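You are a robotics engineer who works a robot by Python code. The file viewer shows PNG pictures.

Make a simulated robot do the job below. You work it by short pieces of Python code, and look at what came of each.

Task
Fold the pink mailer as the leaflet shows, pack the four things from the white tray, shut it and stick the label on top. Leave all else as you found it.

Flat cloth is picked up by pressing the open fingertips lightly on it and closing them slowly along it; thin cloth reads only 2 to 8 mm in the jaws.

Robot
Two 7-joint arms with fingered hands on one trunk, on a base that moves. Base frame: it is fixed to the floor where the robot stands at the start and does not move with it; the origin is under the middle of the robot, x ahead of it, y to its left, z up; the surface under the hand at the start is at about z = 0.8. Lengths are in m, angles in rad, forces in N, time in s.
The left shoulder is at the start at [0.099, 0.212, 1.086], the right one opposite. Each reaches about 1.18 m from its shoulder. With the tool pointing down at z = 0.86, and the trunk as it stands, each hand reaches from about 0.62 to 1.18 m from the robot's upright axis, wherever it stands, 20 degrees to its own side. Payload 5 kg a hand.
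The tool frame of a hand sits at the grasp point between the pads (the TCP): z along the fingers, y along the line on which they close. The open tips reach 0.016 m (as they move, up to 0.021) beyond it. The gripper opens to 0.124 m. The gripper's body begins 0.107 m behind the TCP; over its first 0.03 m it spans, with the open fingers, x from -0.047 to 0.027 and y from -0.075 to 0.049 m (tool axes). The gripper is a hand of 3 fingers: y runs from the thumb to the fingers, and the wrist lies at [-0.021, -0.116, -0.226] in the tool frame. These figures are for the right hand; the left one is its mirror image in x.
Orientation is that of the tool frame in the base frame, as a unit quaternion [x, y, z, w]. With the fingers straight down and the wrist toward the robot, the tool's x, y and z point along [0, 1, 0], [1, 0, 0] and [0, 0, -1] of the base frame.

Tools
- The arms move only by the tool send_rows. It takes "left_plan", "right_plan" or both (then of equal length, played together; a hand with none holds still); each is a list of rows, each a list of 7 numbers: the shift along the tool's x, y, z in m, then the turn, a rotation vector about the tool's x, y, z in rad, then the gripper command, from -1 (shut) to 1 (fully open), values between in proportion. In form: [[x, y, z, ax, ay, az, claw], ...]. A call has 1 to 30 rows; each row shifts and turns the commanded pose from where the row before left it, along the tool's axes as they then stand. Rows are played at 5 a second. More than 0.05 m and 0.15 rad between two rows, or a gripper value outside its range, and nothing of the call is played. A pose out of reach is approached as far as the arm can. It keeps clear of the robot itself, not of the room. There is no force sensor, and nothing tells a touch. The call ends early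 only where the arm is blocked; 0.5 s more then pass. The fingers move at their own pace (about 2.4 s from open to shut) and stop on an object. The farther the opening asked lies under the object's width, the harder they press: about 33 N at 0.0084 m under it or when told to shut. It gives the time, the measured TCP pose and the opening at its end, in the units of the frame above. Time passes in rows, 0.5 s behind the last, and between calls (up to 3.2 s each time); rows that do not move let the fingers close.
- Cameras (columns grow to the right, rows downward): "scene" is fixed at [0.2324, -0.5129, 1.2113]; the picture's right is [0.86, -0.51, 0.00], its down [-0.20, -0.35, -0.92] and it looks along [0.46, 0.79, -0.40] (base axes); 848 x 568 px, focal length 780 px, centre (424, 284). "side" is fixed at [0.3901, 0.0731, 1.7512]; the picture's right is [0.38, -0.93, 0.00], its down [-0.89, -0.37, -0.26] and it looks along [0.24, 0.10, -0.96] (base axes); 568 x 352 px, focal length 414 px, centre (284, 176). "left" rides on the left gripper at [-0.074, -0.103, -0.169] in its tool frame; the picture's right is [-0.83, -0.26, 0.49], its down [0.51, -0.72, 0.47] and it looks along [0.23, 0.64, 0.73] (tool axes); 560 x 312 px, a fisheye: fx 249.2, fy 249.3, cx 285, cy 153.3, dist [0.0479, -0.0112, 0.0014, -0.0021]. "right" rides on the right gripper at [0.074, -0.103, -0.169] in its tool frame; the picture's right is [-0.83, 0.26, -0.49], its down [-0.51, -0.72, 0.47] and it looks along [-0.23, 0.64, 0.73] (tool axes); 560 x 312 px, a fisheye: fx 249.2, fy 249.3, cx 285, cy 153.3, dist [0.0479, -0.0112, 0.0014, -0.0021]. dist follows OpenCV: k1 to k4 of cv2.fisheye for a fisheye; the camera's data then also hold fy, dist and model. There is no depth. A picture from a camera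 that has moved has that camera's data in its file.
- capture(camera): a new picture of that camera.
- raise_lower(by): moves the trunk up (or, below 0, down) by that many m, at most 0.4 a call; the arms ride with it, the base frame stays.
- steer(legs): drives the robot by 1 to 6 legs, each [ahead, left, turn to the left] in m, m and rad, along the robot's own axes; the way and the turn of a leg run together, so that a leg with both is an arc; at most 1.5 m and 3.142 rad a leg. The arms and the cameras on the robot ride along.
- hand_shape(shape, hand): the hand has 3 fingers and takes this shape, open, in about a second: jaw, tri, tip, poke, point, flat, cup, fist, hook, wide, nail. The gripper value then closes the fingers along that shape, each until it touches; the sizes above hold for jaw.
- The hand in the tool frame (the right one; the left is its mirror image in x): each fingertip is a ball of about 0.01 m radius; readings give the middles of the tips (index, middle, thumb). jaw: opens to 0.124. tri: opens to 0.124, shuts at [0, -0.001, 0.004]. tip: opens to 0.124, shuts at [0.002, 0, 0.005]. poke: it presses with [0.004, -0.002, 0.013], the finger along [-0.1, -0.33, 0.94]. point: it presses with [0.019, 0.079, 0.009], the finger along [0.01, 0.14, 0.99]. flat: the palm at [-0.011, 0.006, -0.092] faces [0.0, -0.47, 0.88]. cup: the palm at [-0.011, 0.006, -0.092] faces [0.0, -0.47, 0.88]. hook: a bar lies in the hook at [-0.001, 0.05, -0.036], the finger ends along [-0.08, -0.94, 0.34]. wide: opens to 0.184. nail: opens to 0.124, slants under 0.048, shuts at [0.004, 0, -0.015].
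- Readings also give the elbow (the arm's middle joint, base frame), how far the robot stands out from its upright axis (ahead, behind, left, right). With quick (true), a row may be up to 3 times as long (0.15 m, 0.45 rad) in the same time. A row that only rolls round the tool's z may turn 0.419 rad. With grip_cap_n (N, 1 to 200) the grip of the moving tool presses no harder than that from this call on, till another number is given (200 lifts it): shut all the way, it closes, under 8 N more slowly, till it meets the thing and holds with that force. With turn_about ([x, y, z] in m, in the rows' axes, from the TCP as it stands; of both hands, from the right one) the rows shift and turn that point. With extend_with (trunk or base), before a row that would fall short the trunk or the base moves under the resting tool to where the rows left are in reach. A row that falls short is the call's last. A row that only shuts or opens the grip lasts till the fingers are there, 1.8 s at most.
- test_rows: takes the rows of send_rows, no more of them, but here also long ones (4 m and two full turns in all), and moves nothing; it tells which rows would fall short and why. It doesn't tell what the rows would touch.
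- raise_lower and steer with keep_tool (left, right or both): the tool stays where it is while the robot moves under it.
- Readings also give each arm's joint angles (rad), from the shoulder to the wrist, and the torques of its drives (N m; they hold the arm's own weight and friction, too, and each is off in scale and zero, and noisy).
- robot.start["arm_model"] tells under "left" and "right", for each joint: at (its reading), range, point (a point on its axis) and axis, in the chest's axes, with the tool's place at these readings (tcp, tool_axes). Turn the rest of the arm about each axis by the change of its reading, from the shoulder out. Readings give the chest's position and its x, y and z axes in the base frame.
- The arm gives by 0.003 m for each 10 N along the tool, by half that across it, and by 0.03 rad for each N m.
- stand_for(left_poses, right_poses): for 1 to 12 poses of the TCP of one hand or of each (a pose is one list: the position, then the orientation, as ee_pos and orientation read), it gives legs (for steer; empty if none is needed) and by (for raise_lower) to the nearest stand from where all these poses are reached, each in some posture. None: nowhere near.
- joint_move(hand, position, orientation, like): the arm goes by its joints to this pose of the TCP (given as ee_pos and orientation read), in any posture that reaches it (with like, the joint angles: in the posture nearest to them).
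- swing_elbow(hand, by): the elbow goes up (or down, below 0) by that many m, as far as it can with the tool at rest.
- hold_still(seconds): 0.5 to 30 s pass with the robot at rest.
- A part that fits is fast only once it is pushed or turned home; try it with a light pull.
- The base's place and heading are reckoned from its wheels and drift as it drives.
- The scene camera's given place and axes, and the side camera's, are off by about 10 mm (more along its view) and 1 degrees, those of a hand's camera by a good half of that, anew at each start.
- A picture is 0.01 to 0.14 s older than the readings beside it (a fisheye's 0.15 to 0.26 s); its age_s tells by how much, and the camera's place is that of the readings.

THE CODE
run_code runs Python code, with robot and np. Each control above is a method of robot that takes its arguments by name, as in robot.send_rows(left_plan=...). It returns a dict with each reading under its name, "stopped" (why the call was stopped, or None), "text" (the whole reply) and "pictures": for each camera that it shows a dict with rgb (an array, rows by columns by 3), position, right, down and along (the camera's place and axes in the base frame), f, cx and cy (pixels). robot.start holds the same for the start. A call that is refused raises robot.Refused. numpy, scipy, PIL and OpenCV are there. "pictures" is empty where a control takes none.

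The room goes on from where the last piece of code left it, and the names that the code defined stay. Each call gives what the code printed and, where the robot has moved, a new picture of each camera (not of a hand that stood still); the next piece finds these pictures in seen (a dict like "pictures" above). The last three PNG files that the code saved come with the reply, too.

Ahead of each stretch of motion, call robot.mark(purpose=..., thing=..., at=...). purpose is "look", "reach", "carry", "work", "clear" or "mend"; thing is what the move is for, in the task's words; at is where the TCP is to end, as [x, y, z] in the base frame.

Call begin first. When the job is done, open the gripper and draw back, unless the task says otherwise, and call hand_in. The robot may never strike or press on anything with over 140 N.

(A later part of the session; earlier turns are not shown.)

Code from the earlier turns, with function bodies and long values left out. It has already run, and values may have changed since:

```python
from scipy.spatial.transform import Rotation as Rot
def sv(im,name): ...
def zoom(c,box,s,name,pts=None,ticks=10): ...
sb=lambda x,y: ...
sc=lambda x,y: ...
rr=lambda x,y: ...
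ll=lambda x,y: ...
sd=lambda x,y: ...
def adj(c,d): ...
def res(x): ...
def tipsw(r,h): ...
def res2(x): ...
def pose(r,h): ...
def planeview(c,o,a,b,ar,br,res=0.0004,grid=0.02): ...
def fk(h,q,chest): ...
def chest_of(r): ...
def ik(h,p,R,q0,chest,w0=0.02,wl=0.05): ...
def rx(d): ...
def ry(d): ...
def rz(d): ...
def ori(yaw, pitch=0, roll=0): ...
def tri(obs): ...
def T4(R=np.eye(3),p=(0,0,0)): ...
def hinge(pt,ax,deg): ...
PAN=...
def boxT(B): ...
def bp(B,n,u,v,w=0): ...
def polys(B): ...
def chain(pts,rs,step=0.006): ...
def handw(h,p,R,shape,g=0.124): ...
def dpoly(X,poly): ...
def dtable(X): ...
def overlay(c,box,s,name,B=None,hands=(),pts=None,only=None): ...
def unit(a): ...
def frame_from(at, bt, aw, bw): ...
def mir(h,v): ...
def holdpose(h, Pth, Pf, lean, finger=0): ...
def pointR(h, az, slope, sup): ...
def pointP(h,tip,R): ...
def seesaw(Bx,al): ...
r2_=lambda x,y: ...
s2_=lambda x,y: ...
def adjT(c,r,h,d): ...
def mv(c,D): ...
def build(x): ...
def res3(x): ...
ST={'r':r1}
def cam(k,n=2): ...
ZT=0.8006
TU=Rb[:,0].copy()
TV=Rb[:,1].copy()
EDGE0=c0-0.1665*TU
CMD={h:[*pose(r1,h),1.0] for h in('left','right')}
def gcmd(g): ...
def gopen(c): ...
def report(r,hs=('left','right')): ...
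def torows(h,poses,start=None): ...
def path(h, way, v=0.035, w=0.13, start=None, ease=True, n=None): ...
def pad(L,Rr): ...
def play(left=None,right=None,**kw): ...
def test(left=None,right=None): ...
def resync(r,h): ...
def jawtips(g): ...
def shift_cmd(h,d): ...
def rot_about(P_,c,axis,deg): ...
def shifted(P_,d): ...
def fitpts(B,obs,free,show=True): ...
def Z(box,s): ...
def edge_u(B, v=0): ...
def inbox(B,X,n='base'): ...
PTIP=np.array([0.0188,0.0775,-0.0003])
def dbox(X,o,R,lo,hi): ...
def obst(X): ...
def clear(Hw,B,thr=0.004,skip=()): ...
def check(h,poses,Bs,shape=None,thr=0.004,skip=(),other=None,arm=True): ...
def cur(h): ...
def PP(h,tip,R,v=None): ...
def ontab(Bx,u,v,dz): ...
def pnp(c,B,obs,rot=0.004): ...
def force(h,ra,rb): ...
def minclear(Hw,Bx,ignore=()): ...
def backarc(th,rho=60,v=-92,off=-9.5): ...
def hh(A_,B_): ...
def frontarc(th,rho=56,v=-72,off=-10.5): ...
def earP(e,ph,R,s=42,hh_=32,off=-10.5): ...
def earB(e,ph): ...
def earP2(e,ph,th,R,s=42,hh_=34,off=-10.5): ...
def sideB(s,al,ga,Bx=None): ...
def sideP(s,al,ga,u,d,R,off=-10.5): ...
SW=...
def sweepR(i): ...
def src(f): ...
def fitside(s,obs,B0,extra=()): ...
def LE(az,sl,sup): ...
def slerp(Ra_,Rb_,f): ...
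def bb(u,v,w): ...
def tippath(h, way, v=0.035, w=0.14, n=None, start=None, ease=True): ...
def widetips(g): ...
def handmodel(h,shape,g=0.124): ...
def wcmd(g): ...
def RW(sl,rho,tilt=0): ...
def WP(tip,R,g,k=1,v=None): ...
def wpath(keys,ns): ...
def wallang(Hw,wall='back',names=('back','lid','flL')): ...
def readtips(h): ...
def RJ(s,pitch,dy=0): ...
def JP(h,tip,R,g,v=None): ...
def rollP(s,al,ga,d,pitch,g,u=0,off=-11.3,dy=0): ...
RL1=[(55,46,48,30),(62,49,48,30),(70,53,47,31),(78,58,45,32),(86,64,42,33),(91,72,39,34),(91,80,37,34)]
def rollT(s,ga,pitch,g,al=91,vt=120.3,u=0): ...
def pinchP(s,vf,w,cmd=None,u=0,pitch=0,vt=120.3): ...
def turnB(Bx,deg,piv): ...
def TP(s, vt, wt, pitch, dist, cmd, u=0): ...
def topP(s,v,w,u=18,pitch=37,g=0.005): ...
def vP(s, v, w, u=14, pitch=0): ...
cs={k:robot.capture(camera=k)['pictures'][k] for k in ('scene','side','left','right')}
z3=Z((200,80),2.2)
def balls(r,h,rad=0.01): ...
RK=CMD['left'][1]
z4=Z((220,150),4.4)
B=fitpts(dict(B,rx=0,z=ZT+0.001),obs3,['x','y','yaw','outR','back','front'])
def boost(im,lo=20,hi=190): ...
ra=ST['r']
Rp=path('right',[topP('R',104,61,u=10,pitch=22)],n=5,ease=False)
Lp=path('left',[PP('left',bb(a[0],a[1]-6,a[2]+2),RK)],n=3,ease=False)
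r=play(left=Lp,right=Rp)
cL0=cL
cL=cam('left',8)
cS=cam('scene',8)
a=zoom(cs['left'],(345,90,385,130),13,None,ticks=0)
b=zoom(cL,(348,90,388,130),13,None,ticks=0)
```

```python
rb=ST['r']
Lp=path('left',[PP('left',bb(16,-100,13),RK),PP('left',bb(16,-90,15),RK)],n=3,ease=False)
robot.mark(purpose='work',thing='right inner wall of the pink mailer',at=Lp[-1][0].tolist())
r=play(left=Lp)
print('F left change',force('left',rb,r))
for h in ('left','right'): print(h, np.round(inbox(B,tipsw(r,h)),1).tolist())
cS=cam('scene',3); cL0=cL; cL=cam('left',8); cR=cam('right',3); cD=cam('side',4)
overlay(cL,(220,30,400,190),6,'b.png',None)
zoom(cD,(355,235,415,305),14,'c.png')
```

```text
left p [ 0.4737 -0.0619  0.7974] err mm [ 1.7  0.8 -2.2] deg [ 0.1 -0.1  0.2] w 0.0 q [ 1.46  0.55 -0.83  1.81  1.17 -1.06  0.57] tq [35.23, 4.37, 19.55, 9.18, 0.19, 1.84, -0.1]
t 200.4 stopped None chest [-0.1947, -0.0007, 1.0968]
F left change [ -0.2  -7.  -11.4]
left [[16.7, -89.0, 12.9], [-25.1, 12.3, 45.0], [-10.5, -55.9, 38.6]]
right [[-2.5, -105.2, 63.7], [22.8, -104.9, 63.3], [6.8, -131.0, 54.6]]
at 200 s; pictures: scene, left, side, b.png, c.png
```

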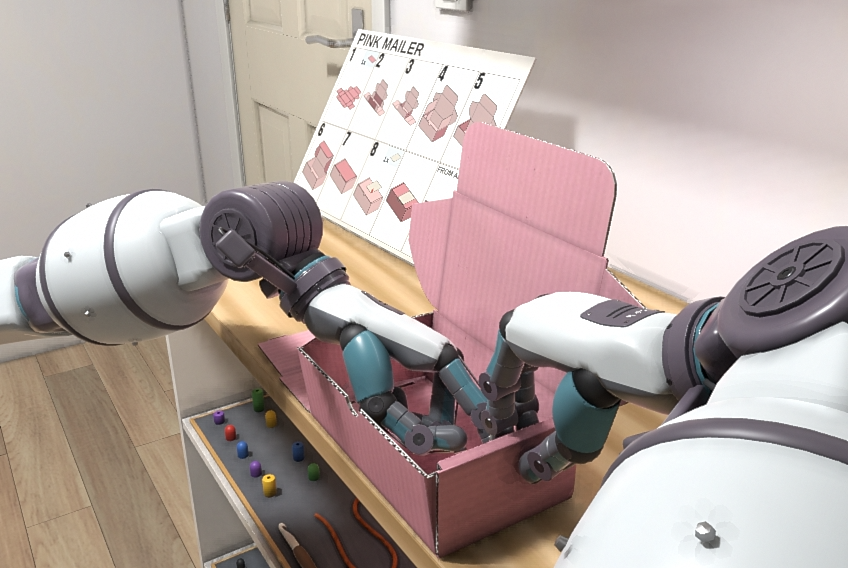

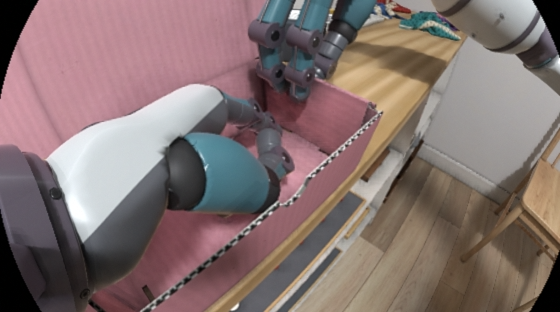

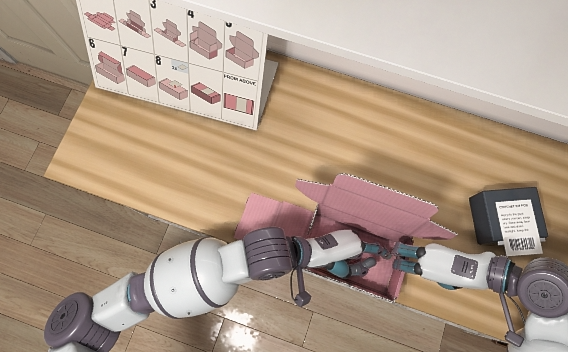

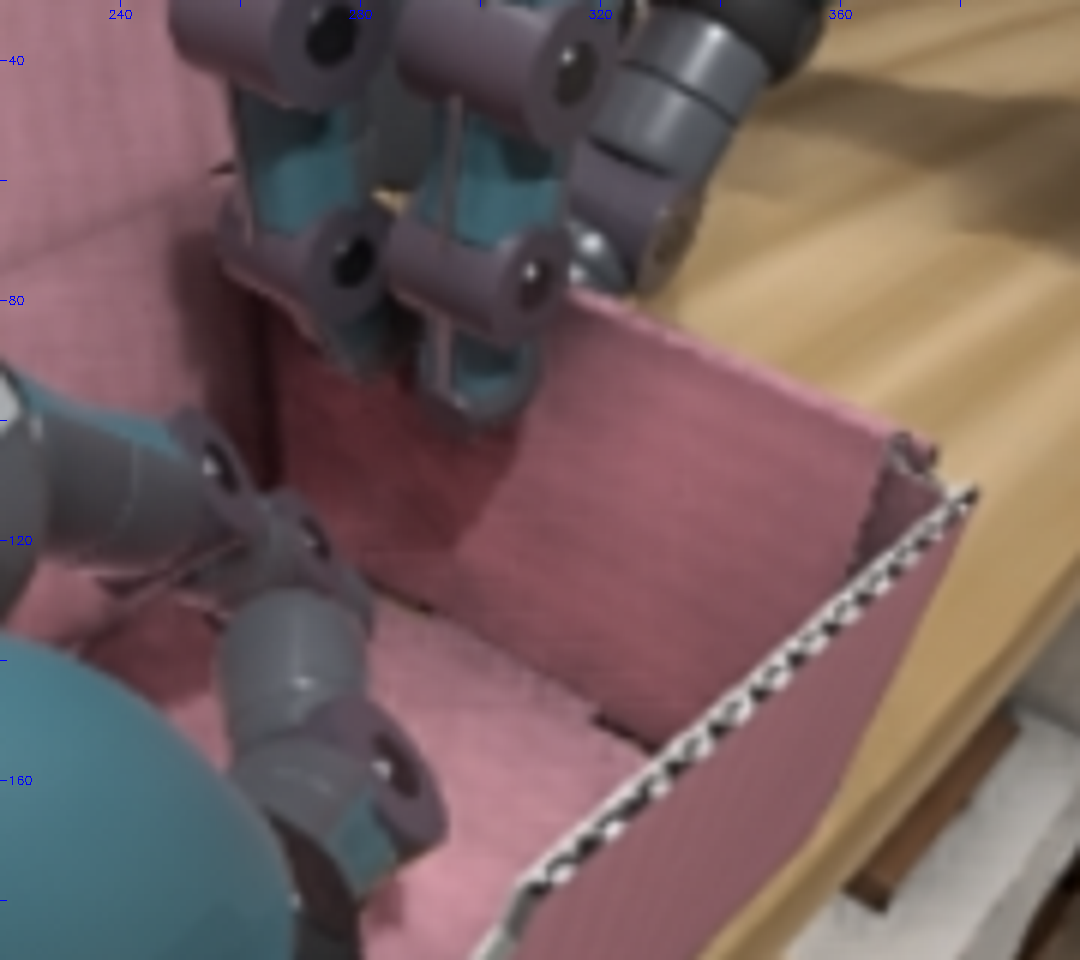

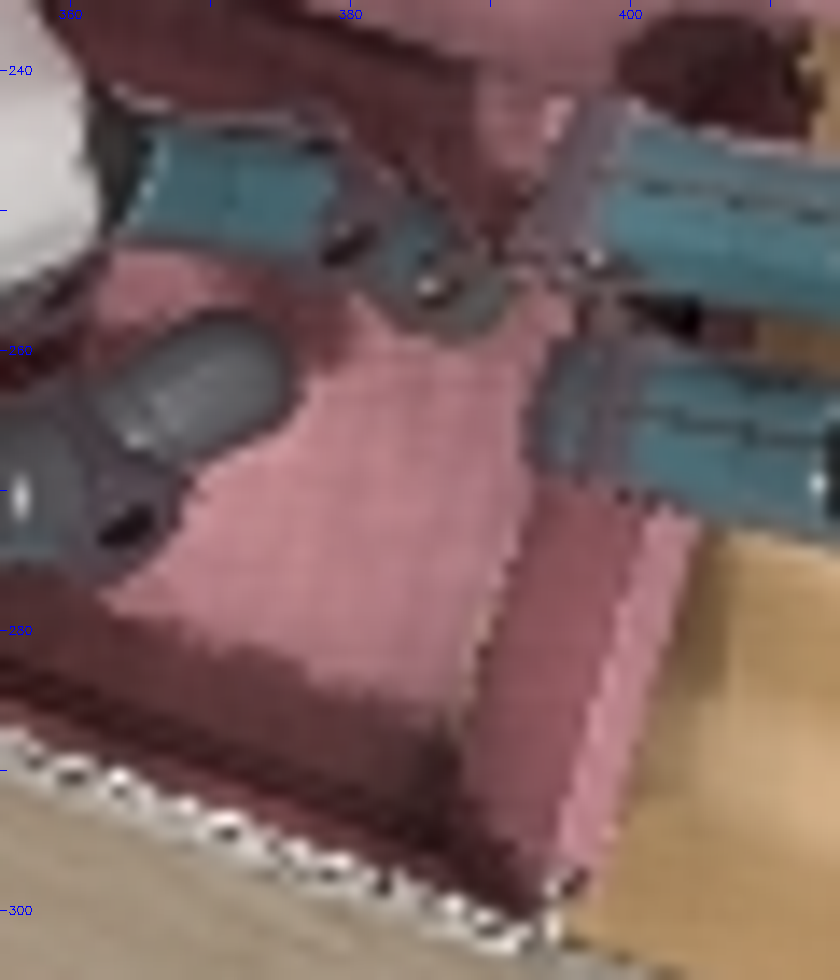

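```python
import linecache
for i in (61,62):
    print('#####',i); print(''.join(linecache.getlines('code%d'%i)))
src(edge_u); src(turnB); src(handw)
print(EDGE0,TU,TV); print(PAN['efL'],PAN['ebL'])
cD=cam('side',4); cS=cam('scene',4)
zoom(cS,(200,80,680,560),2.2,'a.png'); zoom(cD,(220,150,470,320),4.4,'c.png')
```

```text
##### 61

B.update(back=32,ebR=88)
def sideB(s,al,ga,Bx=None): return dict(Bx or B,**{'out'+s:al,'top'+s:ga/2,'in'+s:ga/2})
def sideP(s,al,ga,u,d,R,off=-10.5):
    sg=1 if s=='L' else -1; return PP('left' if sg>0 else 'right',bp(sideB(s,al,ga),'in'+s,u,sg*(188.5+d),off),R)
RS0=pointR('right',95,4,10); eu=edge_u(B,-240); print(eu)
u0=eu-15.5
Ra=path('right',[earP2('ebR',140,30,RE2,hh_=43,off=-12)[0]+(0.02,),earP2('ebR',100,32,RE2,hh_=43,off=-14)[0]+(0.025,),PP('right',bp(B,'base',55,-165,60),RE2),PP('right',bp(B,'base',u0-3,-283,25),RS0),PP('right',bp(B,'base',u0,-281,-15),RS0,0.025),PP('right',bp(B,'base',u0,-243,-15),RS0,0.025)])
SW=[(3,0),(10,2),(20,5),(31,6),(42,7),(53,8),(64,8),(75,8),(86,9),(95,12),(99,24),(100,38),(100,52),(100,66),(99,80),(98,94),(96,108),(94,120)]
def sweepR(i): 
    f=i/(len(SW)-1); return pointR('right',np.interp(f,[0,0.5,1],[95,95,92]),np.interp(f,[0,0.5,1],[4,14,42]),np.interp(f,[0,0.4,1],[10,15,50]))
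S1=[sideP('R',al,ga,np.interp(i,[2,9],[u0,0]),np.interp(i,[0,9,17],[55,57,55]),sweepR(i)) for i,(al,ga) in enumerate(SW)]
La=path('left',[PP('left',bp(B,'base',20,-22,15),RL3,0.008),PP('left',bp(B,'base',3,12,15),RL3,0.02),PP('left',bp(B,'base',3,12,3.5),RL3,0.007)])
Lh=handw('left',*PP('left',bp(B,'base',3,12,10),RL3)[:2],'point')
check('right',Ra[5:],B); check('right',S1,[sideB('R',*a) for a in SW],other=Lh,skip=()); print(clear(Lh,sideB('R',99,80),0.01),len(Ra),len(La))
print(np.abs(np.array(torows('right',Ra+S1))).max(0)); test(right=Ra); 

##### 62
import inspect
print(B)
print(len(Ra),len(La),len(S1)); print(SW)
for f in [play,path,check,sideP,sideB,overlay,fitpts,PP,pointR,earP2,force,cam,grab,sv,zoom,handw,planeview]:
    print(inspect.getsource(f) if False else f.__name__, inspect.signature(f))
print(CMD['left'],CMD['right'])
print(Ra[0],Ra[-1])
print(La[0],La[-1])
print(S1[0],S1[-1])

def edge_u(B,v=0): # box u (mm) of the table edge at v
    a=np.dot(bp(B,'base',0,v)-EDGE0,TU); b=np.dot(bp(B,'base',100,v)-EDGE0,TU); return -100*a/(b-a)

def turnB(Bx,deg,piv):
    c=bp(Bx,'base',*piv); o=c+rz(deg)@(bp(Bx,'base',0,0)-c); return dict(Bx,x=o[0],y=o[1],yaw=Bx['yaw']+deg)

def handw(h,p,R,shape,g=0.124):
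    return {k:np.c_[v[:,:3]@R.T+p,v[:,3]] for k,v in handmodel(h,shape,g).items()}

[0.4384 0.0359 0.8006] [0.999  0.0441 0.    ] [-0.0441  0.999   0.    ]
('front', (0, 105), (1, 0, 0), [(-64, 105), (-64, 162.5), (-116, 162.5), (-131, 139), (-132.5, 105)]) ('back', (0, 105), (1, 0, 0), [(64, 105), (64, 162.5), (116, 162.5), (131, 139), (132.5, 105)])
at 200 s; pictures: a.png, c.png
```

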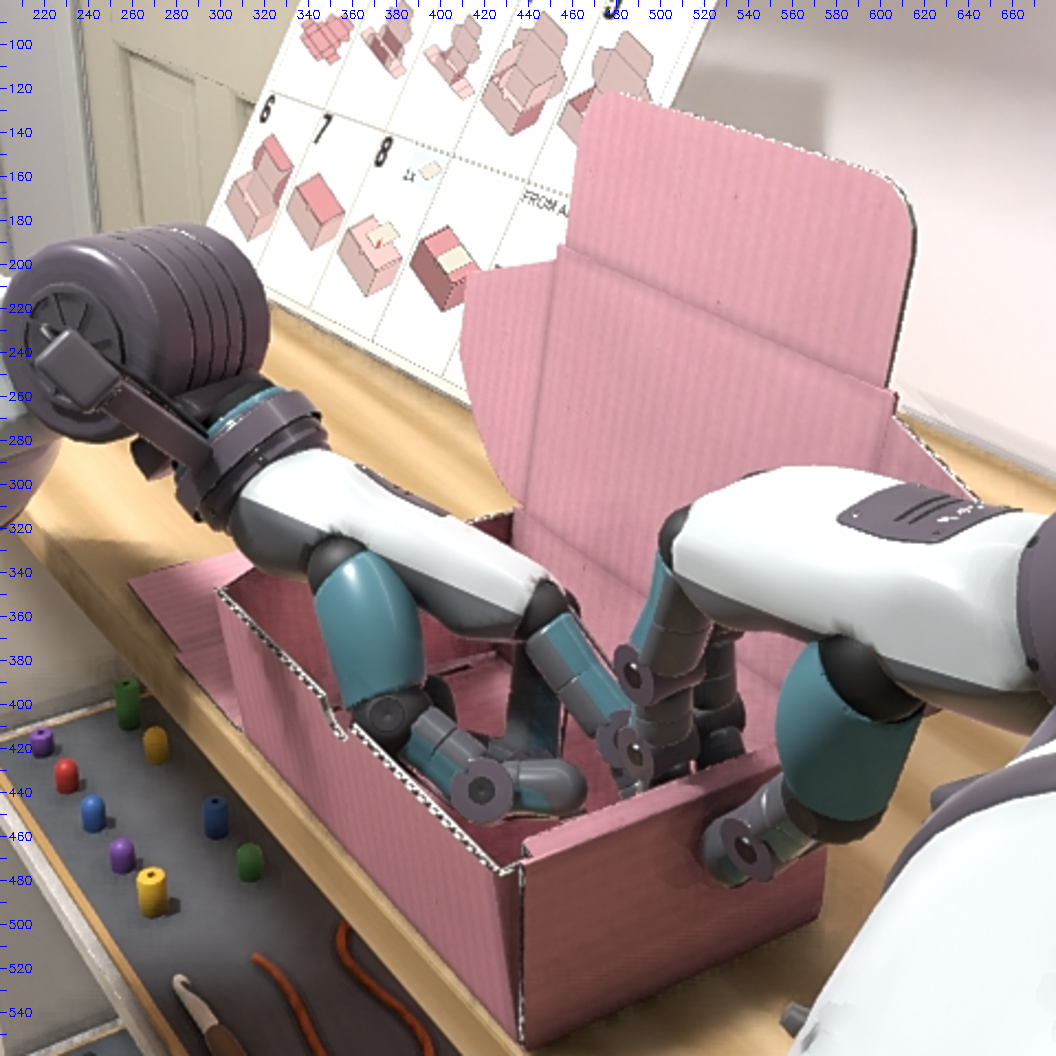

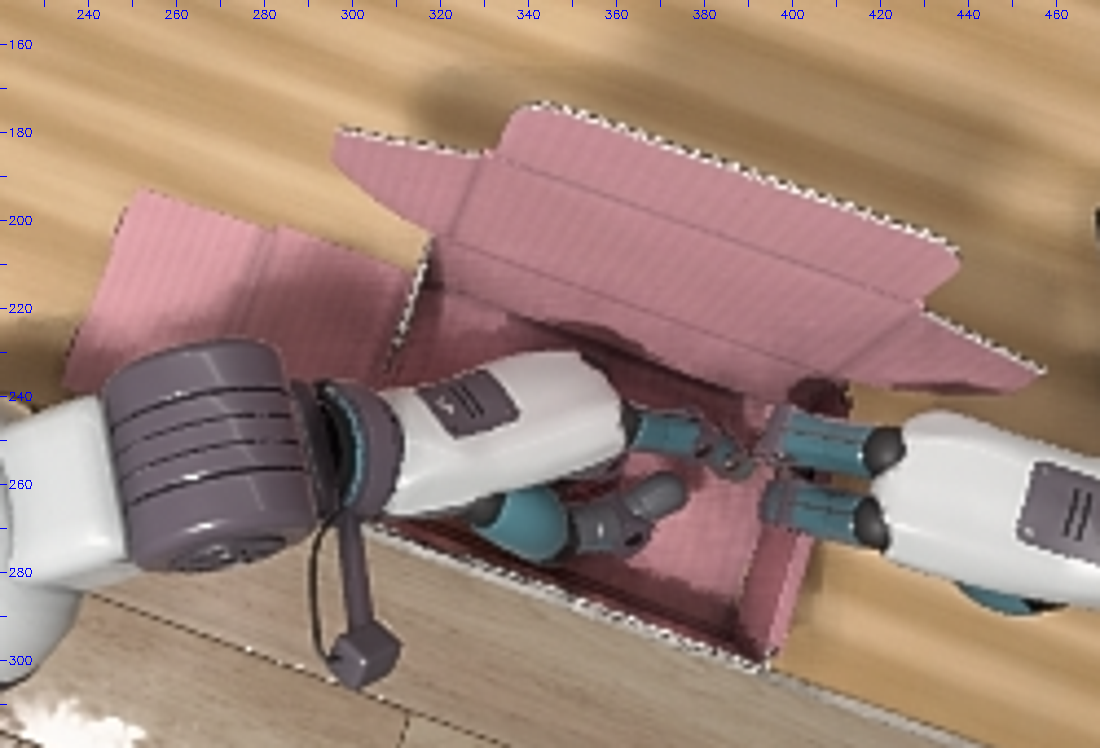

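```python
obs4=[(cS,'outR',(-63,-108.5),z3(525,1047)),(cS,'outR',(-63,-182),z3(523,866)),(cS,'outR',(63,-108.5),z3(818,917)),
(cD,'outL',(63,182),z4(290,228)),(cD,'inL',(55.5,258.5),z4(142,188)),(cS,'lid',(253.5,96.7),z3(558,246)),(cS,'flL',(224,160.5),z3(468,272)),(cD,'flL',(224,160.5),z4(340,128)),(cD,'flR',(224,-160.5),z4(1047,373)),(cD,'lid',(253.5,96.7),z4(497,152)),(cD,'lid',(253.5,-96.7),z4(923,304)),(cS,'front',(-134.5,-105),z3(503,873)),(cS,'inL',(-55.5,258.5),z3(128,581)),(cS,'lid',(253.5,-96.7),z3(895,395)),(cS,'front',(-134.5,105),z3(220,591))]
B=fitpts(B,obs4,['x','y','yaw','outR','back','front'])
r=ST['r']
for h in ('left','right'): print(h, np.round(inbox(B,tipsw(r,h)),1).tolist())
print([round(edge_u(B,v),1) for v in (-105,0,105,243)])
BT=turnB(B,5.2,(8,-106)); print(BT['x'],BT['y'],BT['yaw'],[round(edge_u(BT,v),1) for v in (-105,0,105,243)])
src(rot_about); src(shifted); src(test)
```

```text
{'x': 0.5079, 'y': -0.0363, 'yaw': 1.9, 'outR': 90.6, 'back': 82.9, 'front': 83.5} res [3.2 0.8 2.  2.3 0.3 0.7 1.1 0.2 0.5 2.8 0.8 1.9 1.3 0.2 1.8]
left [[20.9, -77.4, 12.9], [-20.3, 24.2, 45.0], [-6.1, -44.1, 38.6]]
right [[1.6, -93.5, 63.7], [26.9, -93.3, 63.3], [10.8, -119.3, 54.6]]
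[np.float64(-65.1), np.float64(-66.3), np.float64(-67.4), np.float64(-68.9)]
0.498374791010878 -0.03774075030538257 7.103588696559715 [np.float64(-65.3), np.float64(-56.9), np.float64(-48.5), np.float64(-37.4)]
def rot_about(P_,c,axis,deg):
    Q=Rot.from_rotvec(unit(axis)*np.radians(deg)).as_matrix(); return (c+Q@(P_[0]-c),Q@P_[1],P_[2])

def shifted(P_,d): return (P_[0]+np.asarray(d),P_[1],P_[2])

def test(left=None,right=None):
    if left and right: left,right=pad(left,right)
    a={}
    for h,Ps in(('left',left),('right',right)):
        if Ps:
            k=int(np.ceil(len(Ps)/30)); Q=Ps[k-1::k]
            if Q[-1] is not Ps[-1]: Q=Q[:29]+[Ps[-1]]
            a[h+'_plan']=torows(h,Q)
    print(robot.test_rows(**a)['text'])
at 200 s; pictures: none, as the robot has not moved
```

```python
B.update(outR=90.5,topR=72,inR=108)
DY=6.3; piv=(8,-106)
BT=turnB(B,DY,piv); eu=edge_u(BT,243); u0=eu-15.5; print(eu,u0)
def bt(u,v,w): return bp(BT,'base',u,v,w)
LS0=pointR('left',-90,4,10)
RK=CMD['left'][1]; print('turn',np.degrees(Rot.from_matrix(RK.T@LS0).magnitude()))
La=tippath('left',[PP('left',bb(12,-60,45),RK,0.02),PP('left',bb(0,-5,115),slerp(RK,LS0,0.12),0.03),PP('left',bb(-20,130,125),slerp(RK,LS0,0.5),0.04),PP('left',bt(u0-8,280,45),slerp(RK,LS0,0.95),0.04),PP('left',bt(u0-3,284,5),LS0,0.025)])
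Lb=tippath('left',[PP('left',bt(u0,281,-15),LS0,0.02),PP('left',bt(u0,243,-15),LS0,0.025)],start=La[-1])
print(len(La),len(Lb))
check('left',La[1:5],B,thr=0.008,other=handw('right',*pose(r,'right'),'jaw',0.006)); check('left',La[5:]+Lb,BT,thr=0.008)
def sweepL(i):
    f=i/(len(SW)-1); return pointR('left',np.interp(f,[0,0.5,1],[-90,-88,-85]),np.interp(f,[0,0.5,1],[4,14,42]),np.interp(f,[0,0.4,1],[10,15,50]))
Bkeep=B; B=BT
SWL=[(3,0),(10,2),(20,5),(31,6),(42,7),(53,8),(64,8),(75,8),(84,10),(90,18),(92,32),(92,46),(92,60),(92,74),(92,88),(92,102),(91,116)]
SW_=SW; SW=SWL
S1=[sideP('L',al,ga,np.interp(i,[2,9],[u0,0]),np.interp(i,[0,9,17],[55,57,55]),sweepL(i)) for i,(al,ga) in enumerate(SWL)]
HOLD=JP('right',bb(5,-35,10),RJ('R',20),0.005)
HR=handw('right',HOLD[0],HOLD[1],'jaw',0.005)
check('left',S1,[sideB('L',*a) for a in SWL],thr=0.01,other=HR)
check('right',[HOLD],sideB('L',91,116),thr=0.02)
B=Bkeep; SW=SW_
test(left=La+Lb+S1)
```

```text
-30.792221683787858 -46.29222168378786
turn 60.50201292552606
16 4
left 4 {'thumb/front': (6.9, 0)}
   q range [ 1.48  0.58 -0.81  1.85  1.2  -1.12  0.58] [ 1.48  0.66 -0.71  1.92  1.33 -1.09  0.65]
left 15 {'index/table': (4.9, 14), 'index/inL': (2.2, 14)}
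   q range [ 0.49  0.71 -0.65  1.94  1.4  -1.1   0.45] [ 1.44  0.95  0.08  2.03  2.07 -0.84  0.68]
left 17 {'index/table': (5.0, 0), 'index/inL': (-1.4, 0)}
   q range [ 0.56  0.53 -0.7   1.98  1.05 -1.72  0.61] [ 1.54  0.69  0.15  2.17  1.79 -1.05  2.17]
right 1 {'index/table': (0.2, 0), 'index/base': (-1.8, 0), 'middle/table': (0.8, 0), 'middle/base': (-1.2, 0), 'thumb/table': (-7.8, 0), 'thumb/base': (-9.8, 0), 'thumb/efR': (-3.9, 0), 'thumb/ebR': (-5.3, 0), 'thumb/outR': (-13.2, 0), 'thumb/topR': (-15.3, 0), 'thumb/inR': (-16.2, 0)}
   q range [ 1.64  0.64 -0.86  1.44  1.96 -1.37 -1.12] [ 1.64  0.64 -0.86  1.44  1.96 -1.37 -1.12]
every row is in reach
left fingertips at the last pose, as now bent (base frame): [[0.491, 0.009, 0.861], [0.414, 0.038, 0.943], [0.471, 0.016, 0.908]]
at 200 s; pictures: scene, side
```

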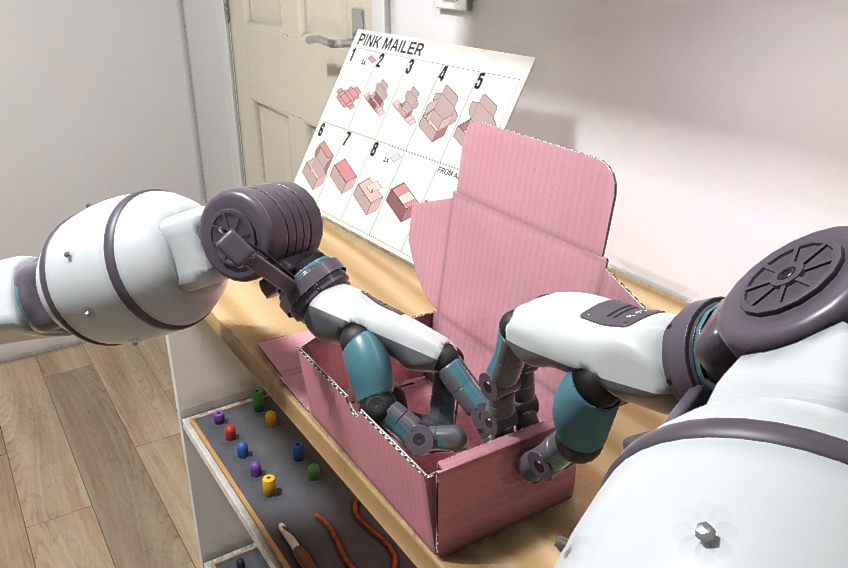

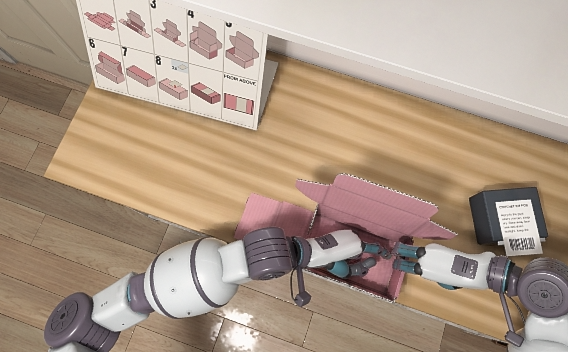

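```python
Bkeep=B; B=BT
Q1L=[rollP('L',al,ga,d,p_,0.042) for al,ga,d,p_ in RL1]
Q3L=[rollT('L',ga,p_,0.042) for ga,p_ in((88,30),(97,25),(106,19),(115,12),(124,6),(132,0))]
Q4L=[pinchP('L',a,b) for a,b in((63,45),(68,40),(73,35),(78,31),(83,27),(88,24),(90.5,22))]
LHs=[handw('left',P_[0],P_[1],'jaw',gopen(P_[2])) for P_ in [q[0] for q in Q1L+Q3L]+Q4L]
LHp=[handw('left',P_[0],P_[1],'point') for P_ in S1]
def hd(H1,H2):
    a=np.concatenate(list(H1.values())); b=np.concatenate(list(H2.values()))
    return round(float((np.linalg.norm(a[:,None,:3]-b[None,:,:3],axis=-1)-a[:,None,3]-b[None,:,3]).min()*1000),1)
Bsw=[sideB('L',91,g_) for g_ in range(60,181,10)]
def evalH(H):
    cl={}
    for Bx in Bsw:
        for k,d in clear(H,Bx,0.03,skip=('base',)).items():
            if 'table' in k: continue
            n=k.split('/')[1]; cl[n]=min(cl.get(n,99),d)
    return cl,min(hd(H,x) for x in LHp),min(hd(H,x) for x in LHs)
for v_,pt,dy in ((-20,0,0),(-25,4,0),(-30,0,0),(-15,4,0),(-25,0,-30),(-30,0,-45),(-35,0,-90),(-25,0,30)):
    P_=JP('right',bb(5,v_,10),RJ('R',pt,dy),0.002); print('jaw',v_,pt,dy,evalH(handw('right',P_[0],P_[1],'jaw',0.002)))
for v_,az,sl in ((-15,70,85),(-25,70,85),(-15,97,75),(-10,97,65)):
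    P_=PP('right',bb(5,v_,10),pointR('right',az,sl,-90)); print('point',v_,az,sl,evalH(handw('right',P_[0],P_[1],'point')))
B=Bkeep
```

```text
jaw -20 0 0 ({'inL': 6.9, 'topR': 24.1, 'inR': 24.1, 'lid': 21.7, 'tuck': 22.9, 'flR': 20.6}, 10.2, 1.3)
jaw -25 4 0 ({'inL': 17.6, 'efR': 21.4, 'ebR': 20.9, 'outR': 20.6, 'topR': 14.1, 'inR': 14.1, 'lid': 29.2, 'flR': 19.4}, 20.8, 12.8)
jaw -30 0 0 ({'inL': 16.8, 'efR': 21.6, 'ebR': 21.0, 'outR': 20.6, 'topR': 14.2, 'inR': 14.2, 'lid': 26.0, 'tuck': 27.7, 'flR': 21.9}, 19.9, 11.1)
jaw -15 4 0 ({'inL': 7.8, 'topR': 24.0, 'inR': 24.0, 'lid': 23.9, 'tuck': 26.2, 'flR': 18.3}, 11.0, 2.9)
jaw -25 0 -30 ({'inL': 9.7, 'back': 25.1, 'lid': 26.4, 'topR': 26.7, 'inR': 26.7}, 13.4, 3.9)
jaw -30 0 -45 ({'inL': 17.3, 'back': 21.2, 'lid': 21.7, 'front': 26.4, 'topR': 29.0, 'inR': 29.0}, 23.8, 12.6)
jaw -35 0 -90 ({'back': 20.8, 'lid': 20.1, 'front': 17.2}, 29.7, 31.9)
jaw -25 0 30 ({'inL': 10.4, 'ebR': 26.6, 'outR': 29.0, 'topR': 22.7, 'inR': 22.7, 'lid': -24.4, 'tuck': -27.9, 'flR': -18.9}, 12.7, 6.4)
point -15 70 85 ({'efR': -6.0, 'ebR': 3.4, 'outR': -5.0, 'topR': -10.7, 'inR': -11.2, 'front': 22.8}, 47.1, 50.3)
point -25 70 85 ({'efR': -15.1, 'ebR': -2.3, 'outR': -13.1, 'topR': -14.4, 'inR': -13.6, 'front': 22.8}, 56.7, 59.4)
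point -15 97 75 ({'back': 16.7, 'lid': 15.1, 'ebR': -13.8, 'outR': -13.3, 'topR': -7.0, 'inR': -12.4, 'flR': 14.2, 'efR': 2.0}, 54.4, 57.8)
point -10 97 65 ({'topR': 3.3, 'inR': -12.9, 'back': 15.5, 'lid': 14.0, 'ebR': -14.6, 'outR': -13.3, 'flR': 12.3, 'efR': 0.0}, 53.9, 58.2)
at 200 s; pictures: none, as the robot has not moved
```

```python
r=ST['r']; p,R=pose(r,'right')
P0=(p+np.array([0,0,0.0005]),CMD['right'][1],gcmd(0.002))
c=bb(*piv,0)
Ra=path('right',[P0],n=2,ease=False)+[P0]*3+[rot_about(P0,c,[0,0,1],DY*f) for f in (0.1,0.3,0.52,0.74,0.92,1.0)]
robot.mark(purpose='reach',thing='left side wall of the pink mailer (right hand turns the box so that the flap overhangs)',at=La[-1][0].tolist())
r=play(left=La,right=Ra)
cD=cam('side',4); cS=cam('scene',4); cL=cam('left',3)
overlay(cS,(170,80,680,568),2.1,'a.png',BT); overlay(cD,(200,150,470,330),4,'c.png',BT)
zoom(cL,(0,0,560,312),2,'b.png',ticks=0)
```

```text
left p [0.3288 0.2488 0.7995] err mm [ 0.6  1.8 -2.6] deg [-0.   0.2 -0. ] w 0.0 q [ 0.48  0.9   0.02  1.96  2.15 -0.82  0.41] tq [12.93, 29.28, 18.15, 10.52, 0.81, 0.67, -0.27]
right p [ 0.5216 -0.1434  0.8649] err mm [-0.8 -0.2 -0.9] deg [-0.4 -0.1  0.1] w 0.0041 q [ 1.69  0.68 -0.8   1.37  2.03 -1.47 -1.14] tq [62.21, 8.48, 17.73, 8.0, 1.34, 0.56, 0.15]
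t 204.9 stopped None chest [-0.1929, -0.0006, 1.0982]
at 205 s; pictures: scene, right, left, side, a.png, c.png, b.png
```

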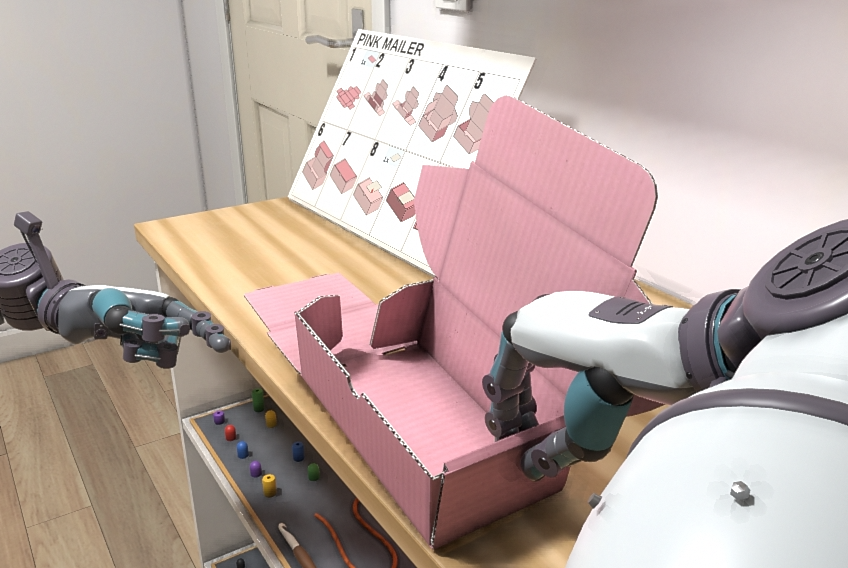

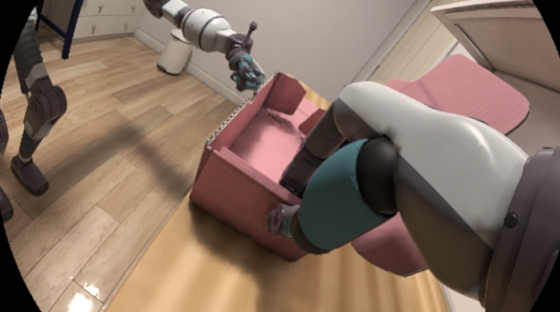

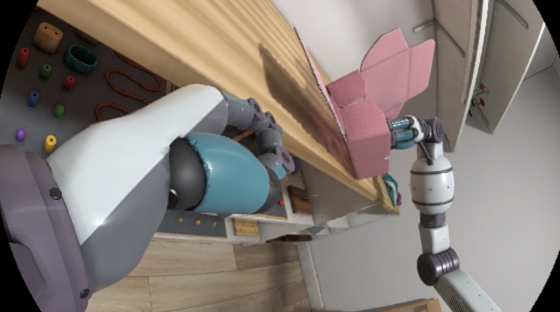

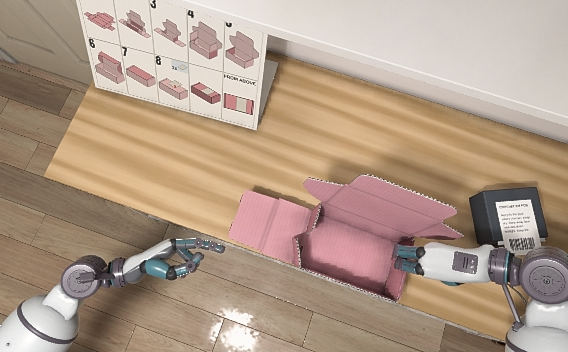

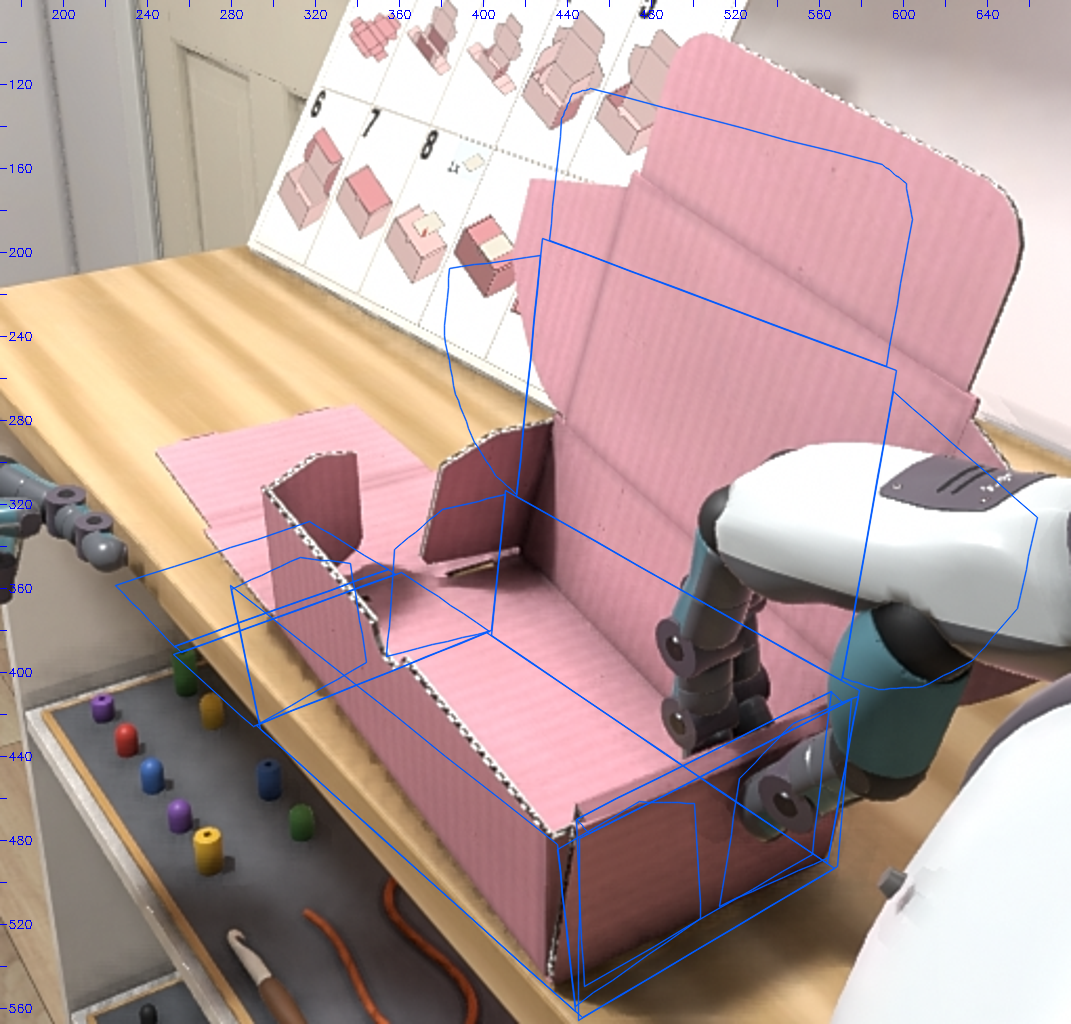

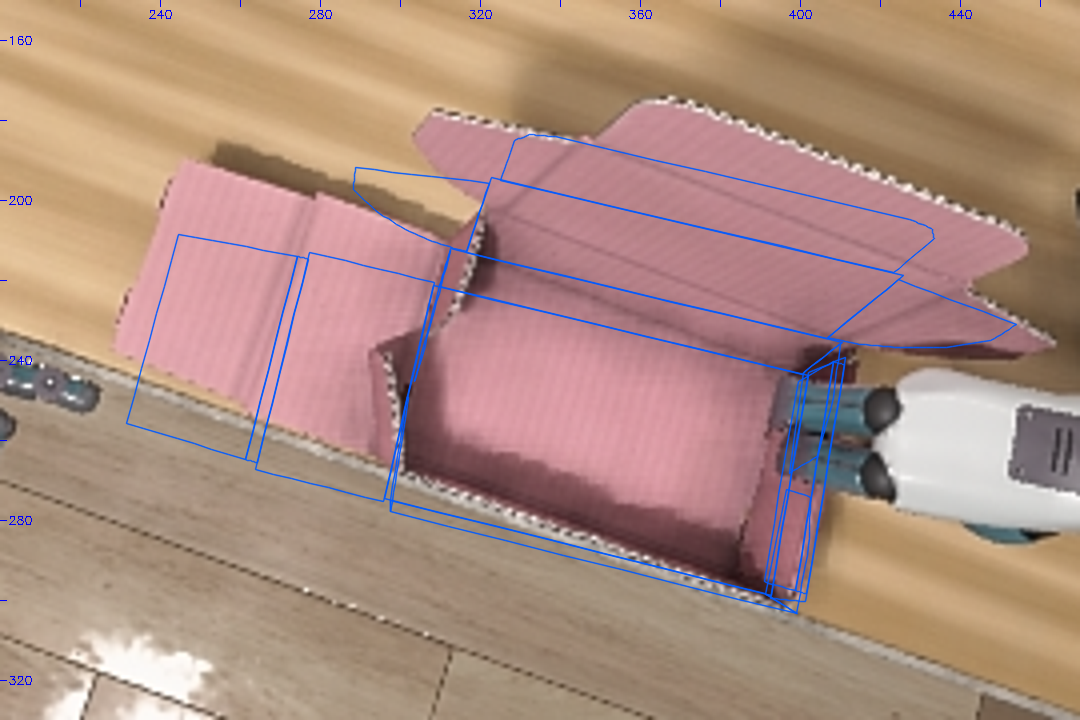

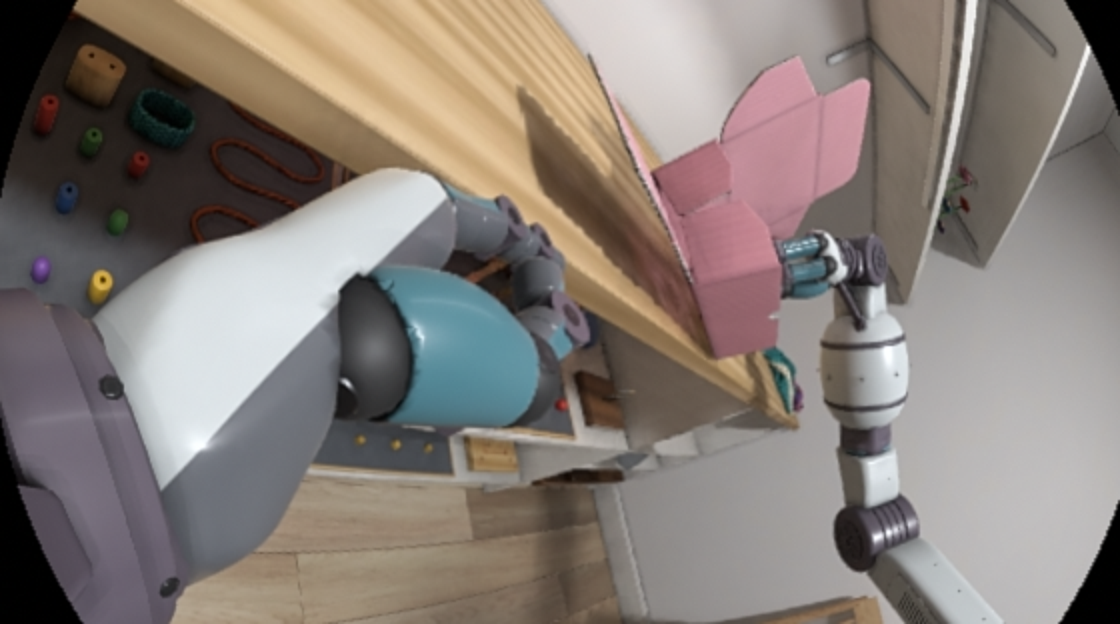

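```python
za=Z((170,80),2.1); zc=Z((200,150),4)
obs5=[(cS,'outR',(-63,-108.5),za(553,984)),(cS,'outR',(-63,-182),za(577,828)),
(cD,'outL',(63,182),zc(318,193)),(cD,'inL',(55.5,258.5),zc(183,160)),(cD,'inL',(-55.5,258.5),zc(114,348)),(cS,'lid',(253.5,96.7),za(634,174)),(cS,'flL',(224,160.5),za(530,180)),(cD,'flL',(224,160.5),zc(433,110)),(cD,'flR',(224,-160.5),zc(1057,345)),(cD,'lid',(253.5,-96.7),zc(968,290)),(cS,'front',(-134.5,-105),za(556,838)),(cS,'inL',(-55.5,258.5),za(156,453)),(cS,'inL',(55.5,258.5),za(356,406)),(cS,'lid',(253.5,-96.7),za(977,400)),(cS,'front',(-134.5,105),za(264,489)),(cS,'back',(134.7,105),za(556,417))]
Bt=fitpts(dict(B,rx=8,z=ZT+0.016),obs5,['x','y','z','yaw','rx','ry','outL','back','front'])
for q in ((-61,-108.5),(61,-108.5),(0,108.5)): print(q,bp(Bt,'base',*q)-[0,0,ZT])
for q in ((-55,258),(55,258),(-30,243),(0,243)): X=bp(Bt,'inL',*q); print(q,X-[0,0,ZT],'from edge',np.dot(X-EDGE0,TU))
print('tip',tipsw(ST['r'],'left')[0]-[0,0,ZT],np.dot(tipsw(ST['r'],'left')[0]-EDGE0,TU))
print(np.round(inbox(Bt,tipsw(ST['r'],'right')),1))
overlay(cS,(170,80,680,568),2.1,'a.png',Bt); overlay(cL,(250,0,480,220),4.4,'b.png',Bt)
```

```text
{'x': 0.5056, 'y': -0.0289, 'z': 0.8213, 'yaw': 3.3, 'rx': 10.1, 'ry': 1.1, 'outL': -2.3, 'back': 82.7, 'front': 82.5} res [1.7 1.5 0.4 0.5 0.6 1.1 0.9 0.3 0.3 1.5 2.  0.4 0.5 0.7 0.5 0.6]
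(-61, -108.5) [ 0.4509 -0.1393  0.0029]
(61, -108.5) [ 0.5727 -0.1319  0.0007]
(0, 108.5) [0.4994 0.0777 0.0397]
(-55, 258) [0.4359 0.2222 0.0609] from edge 0.0057269091297909224
(55, 258) [0.5457 0.2289 0.0589] from edge 0.11569292984028742
(-30, 243) [0.4617 0.2089 0.0584] from edge 0.030934178639789547
(0, 243) [0.4916 0.2107 0.0579] from edge 0.060924911560834044
tip [0.4068 0.2377 0.0039] -0.022674024380366958
[[   1.   -93.6   62.1]
 [  22.3  -92.9   61.5]
 [   9.2 -116.3   57.6]]
at 205 s; pictures: a.png, b.png
```

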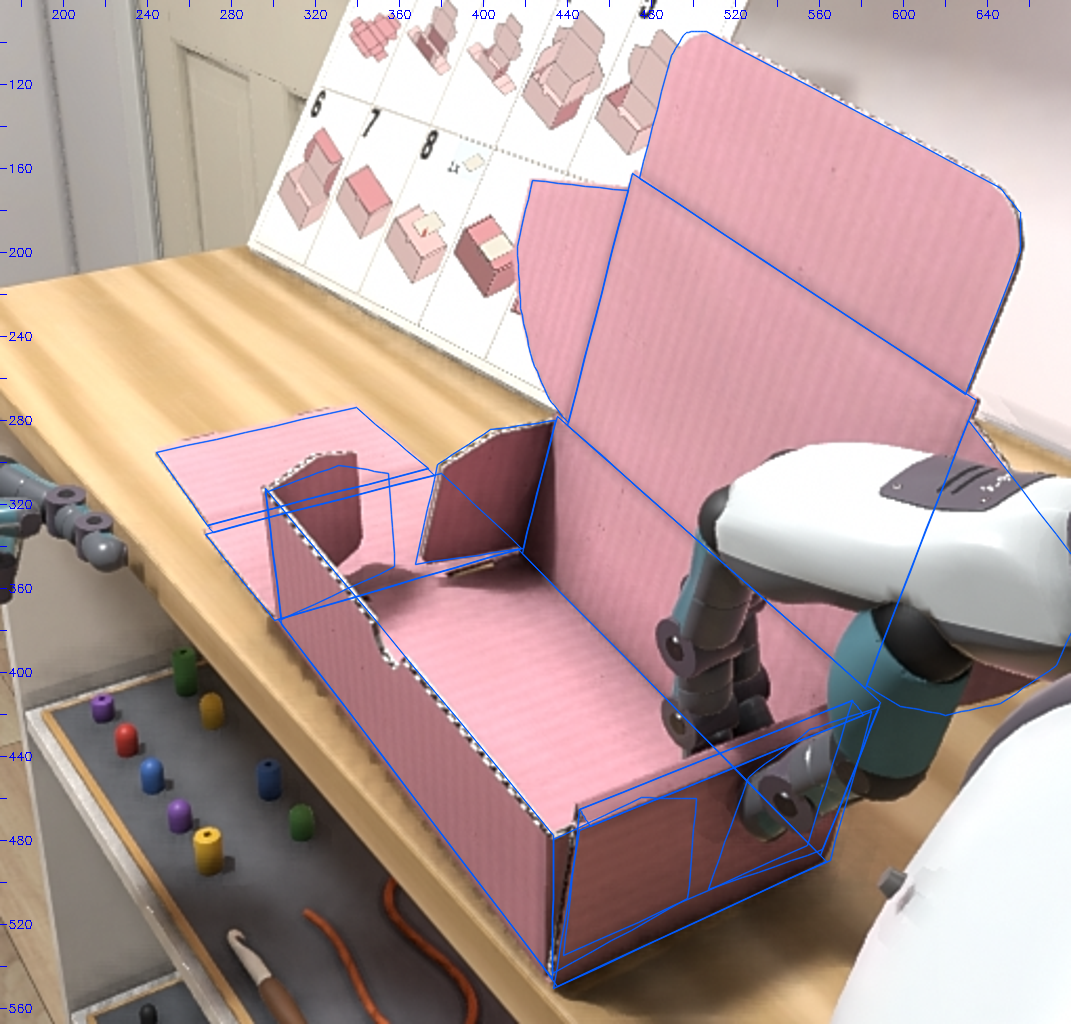

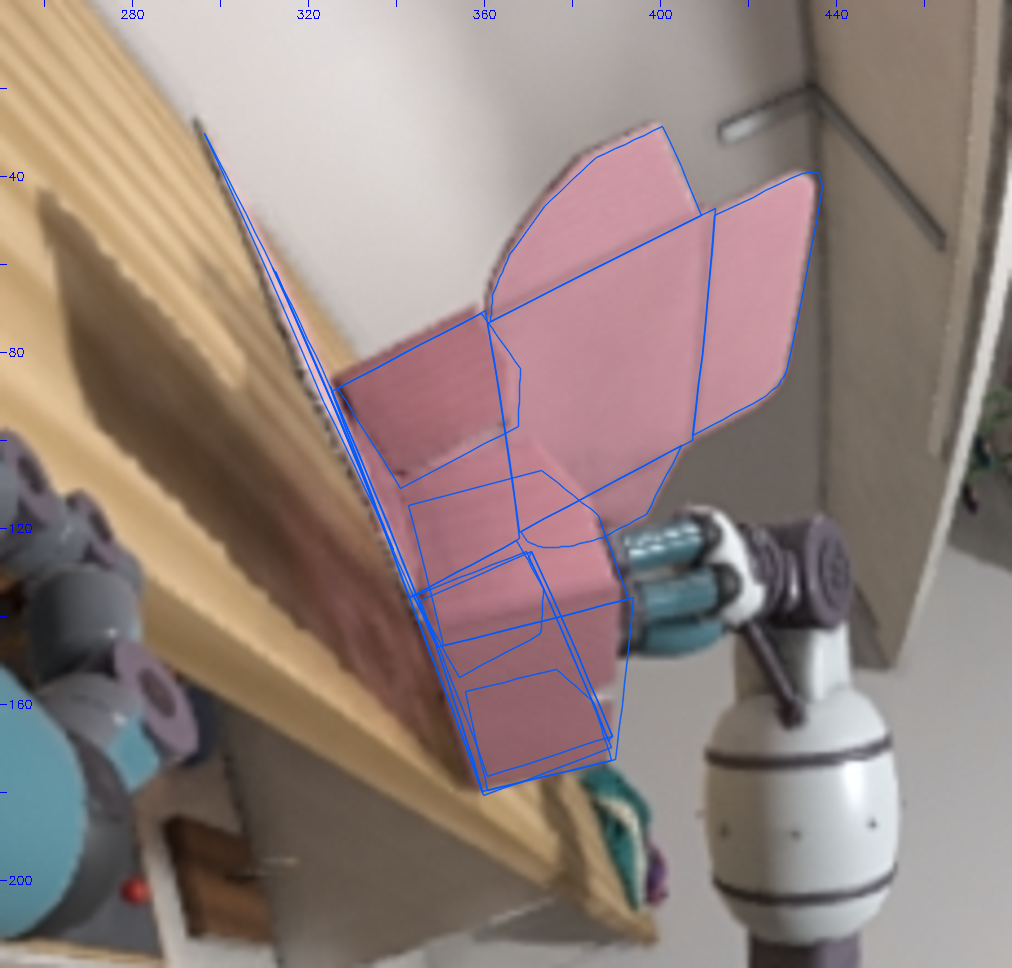

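```python
zoom(cS,(280,270,440,380),6.5,'a.png'); zoom(cD,(280,195,335,275),12,'b.png')
Bt2=fitpts(Bt,[(cS,'efL',(-116,162.5),za(356,453)),(cS,'efL',(-64,162.5),za(362,542)),(cS,'ebL',(116,162.5),za(440,466)),(cS,'ebL',(64,162.5),za(424,560))],['efL','ebL'])
overlay(cS,(280,270,440,380),6.5,'c.png',Bt2,only=['efL','ebL','base','outL'])
for e,sg in (('efL',-1),('ebL',1)):
    print(e,[np.round(inbox(Bt2,bp(Bt2,e,sg*64,105+s)),1).tolist() for s in (0,20,40,57.5)])
```

```text
{'efL': 64.8, 'ebL': 90.0} res [0.6 1.7 0.3 4.4]
efL [[-61.7, 105.0, 2.7], [-43.7, 113.5, 5.0], [-25.8, 122.0, 7.4], [-10.1, 129.5, 9.5]]
ebL [[61.6, 105.0, 2.7], [41.8, 105.0, 5.2], [22.0, 105.0, 7.7], [4.6, 105.0, 10.0]]
at 205 s; pictures: a.png, b.png, c.png
```

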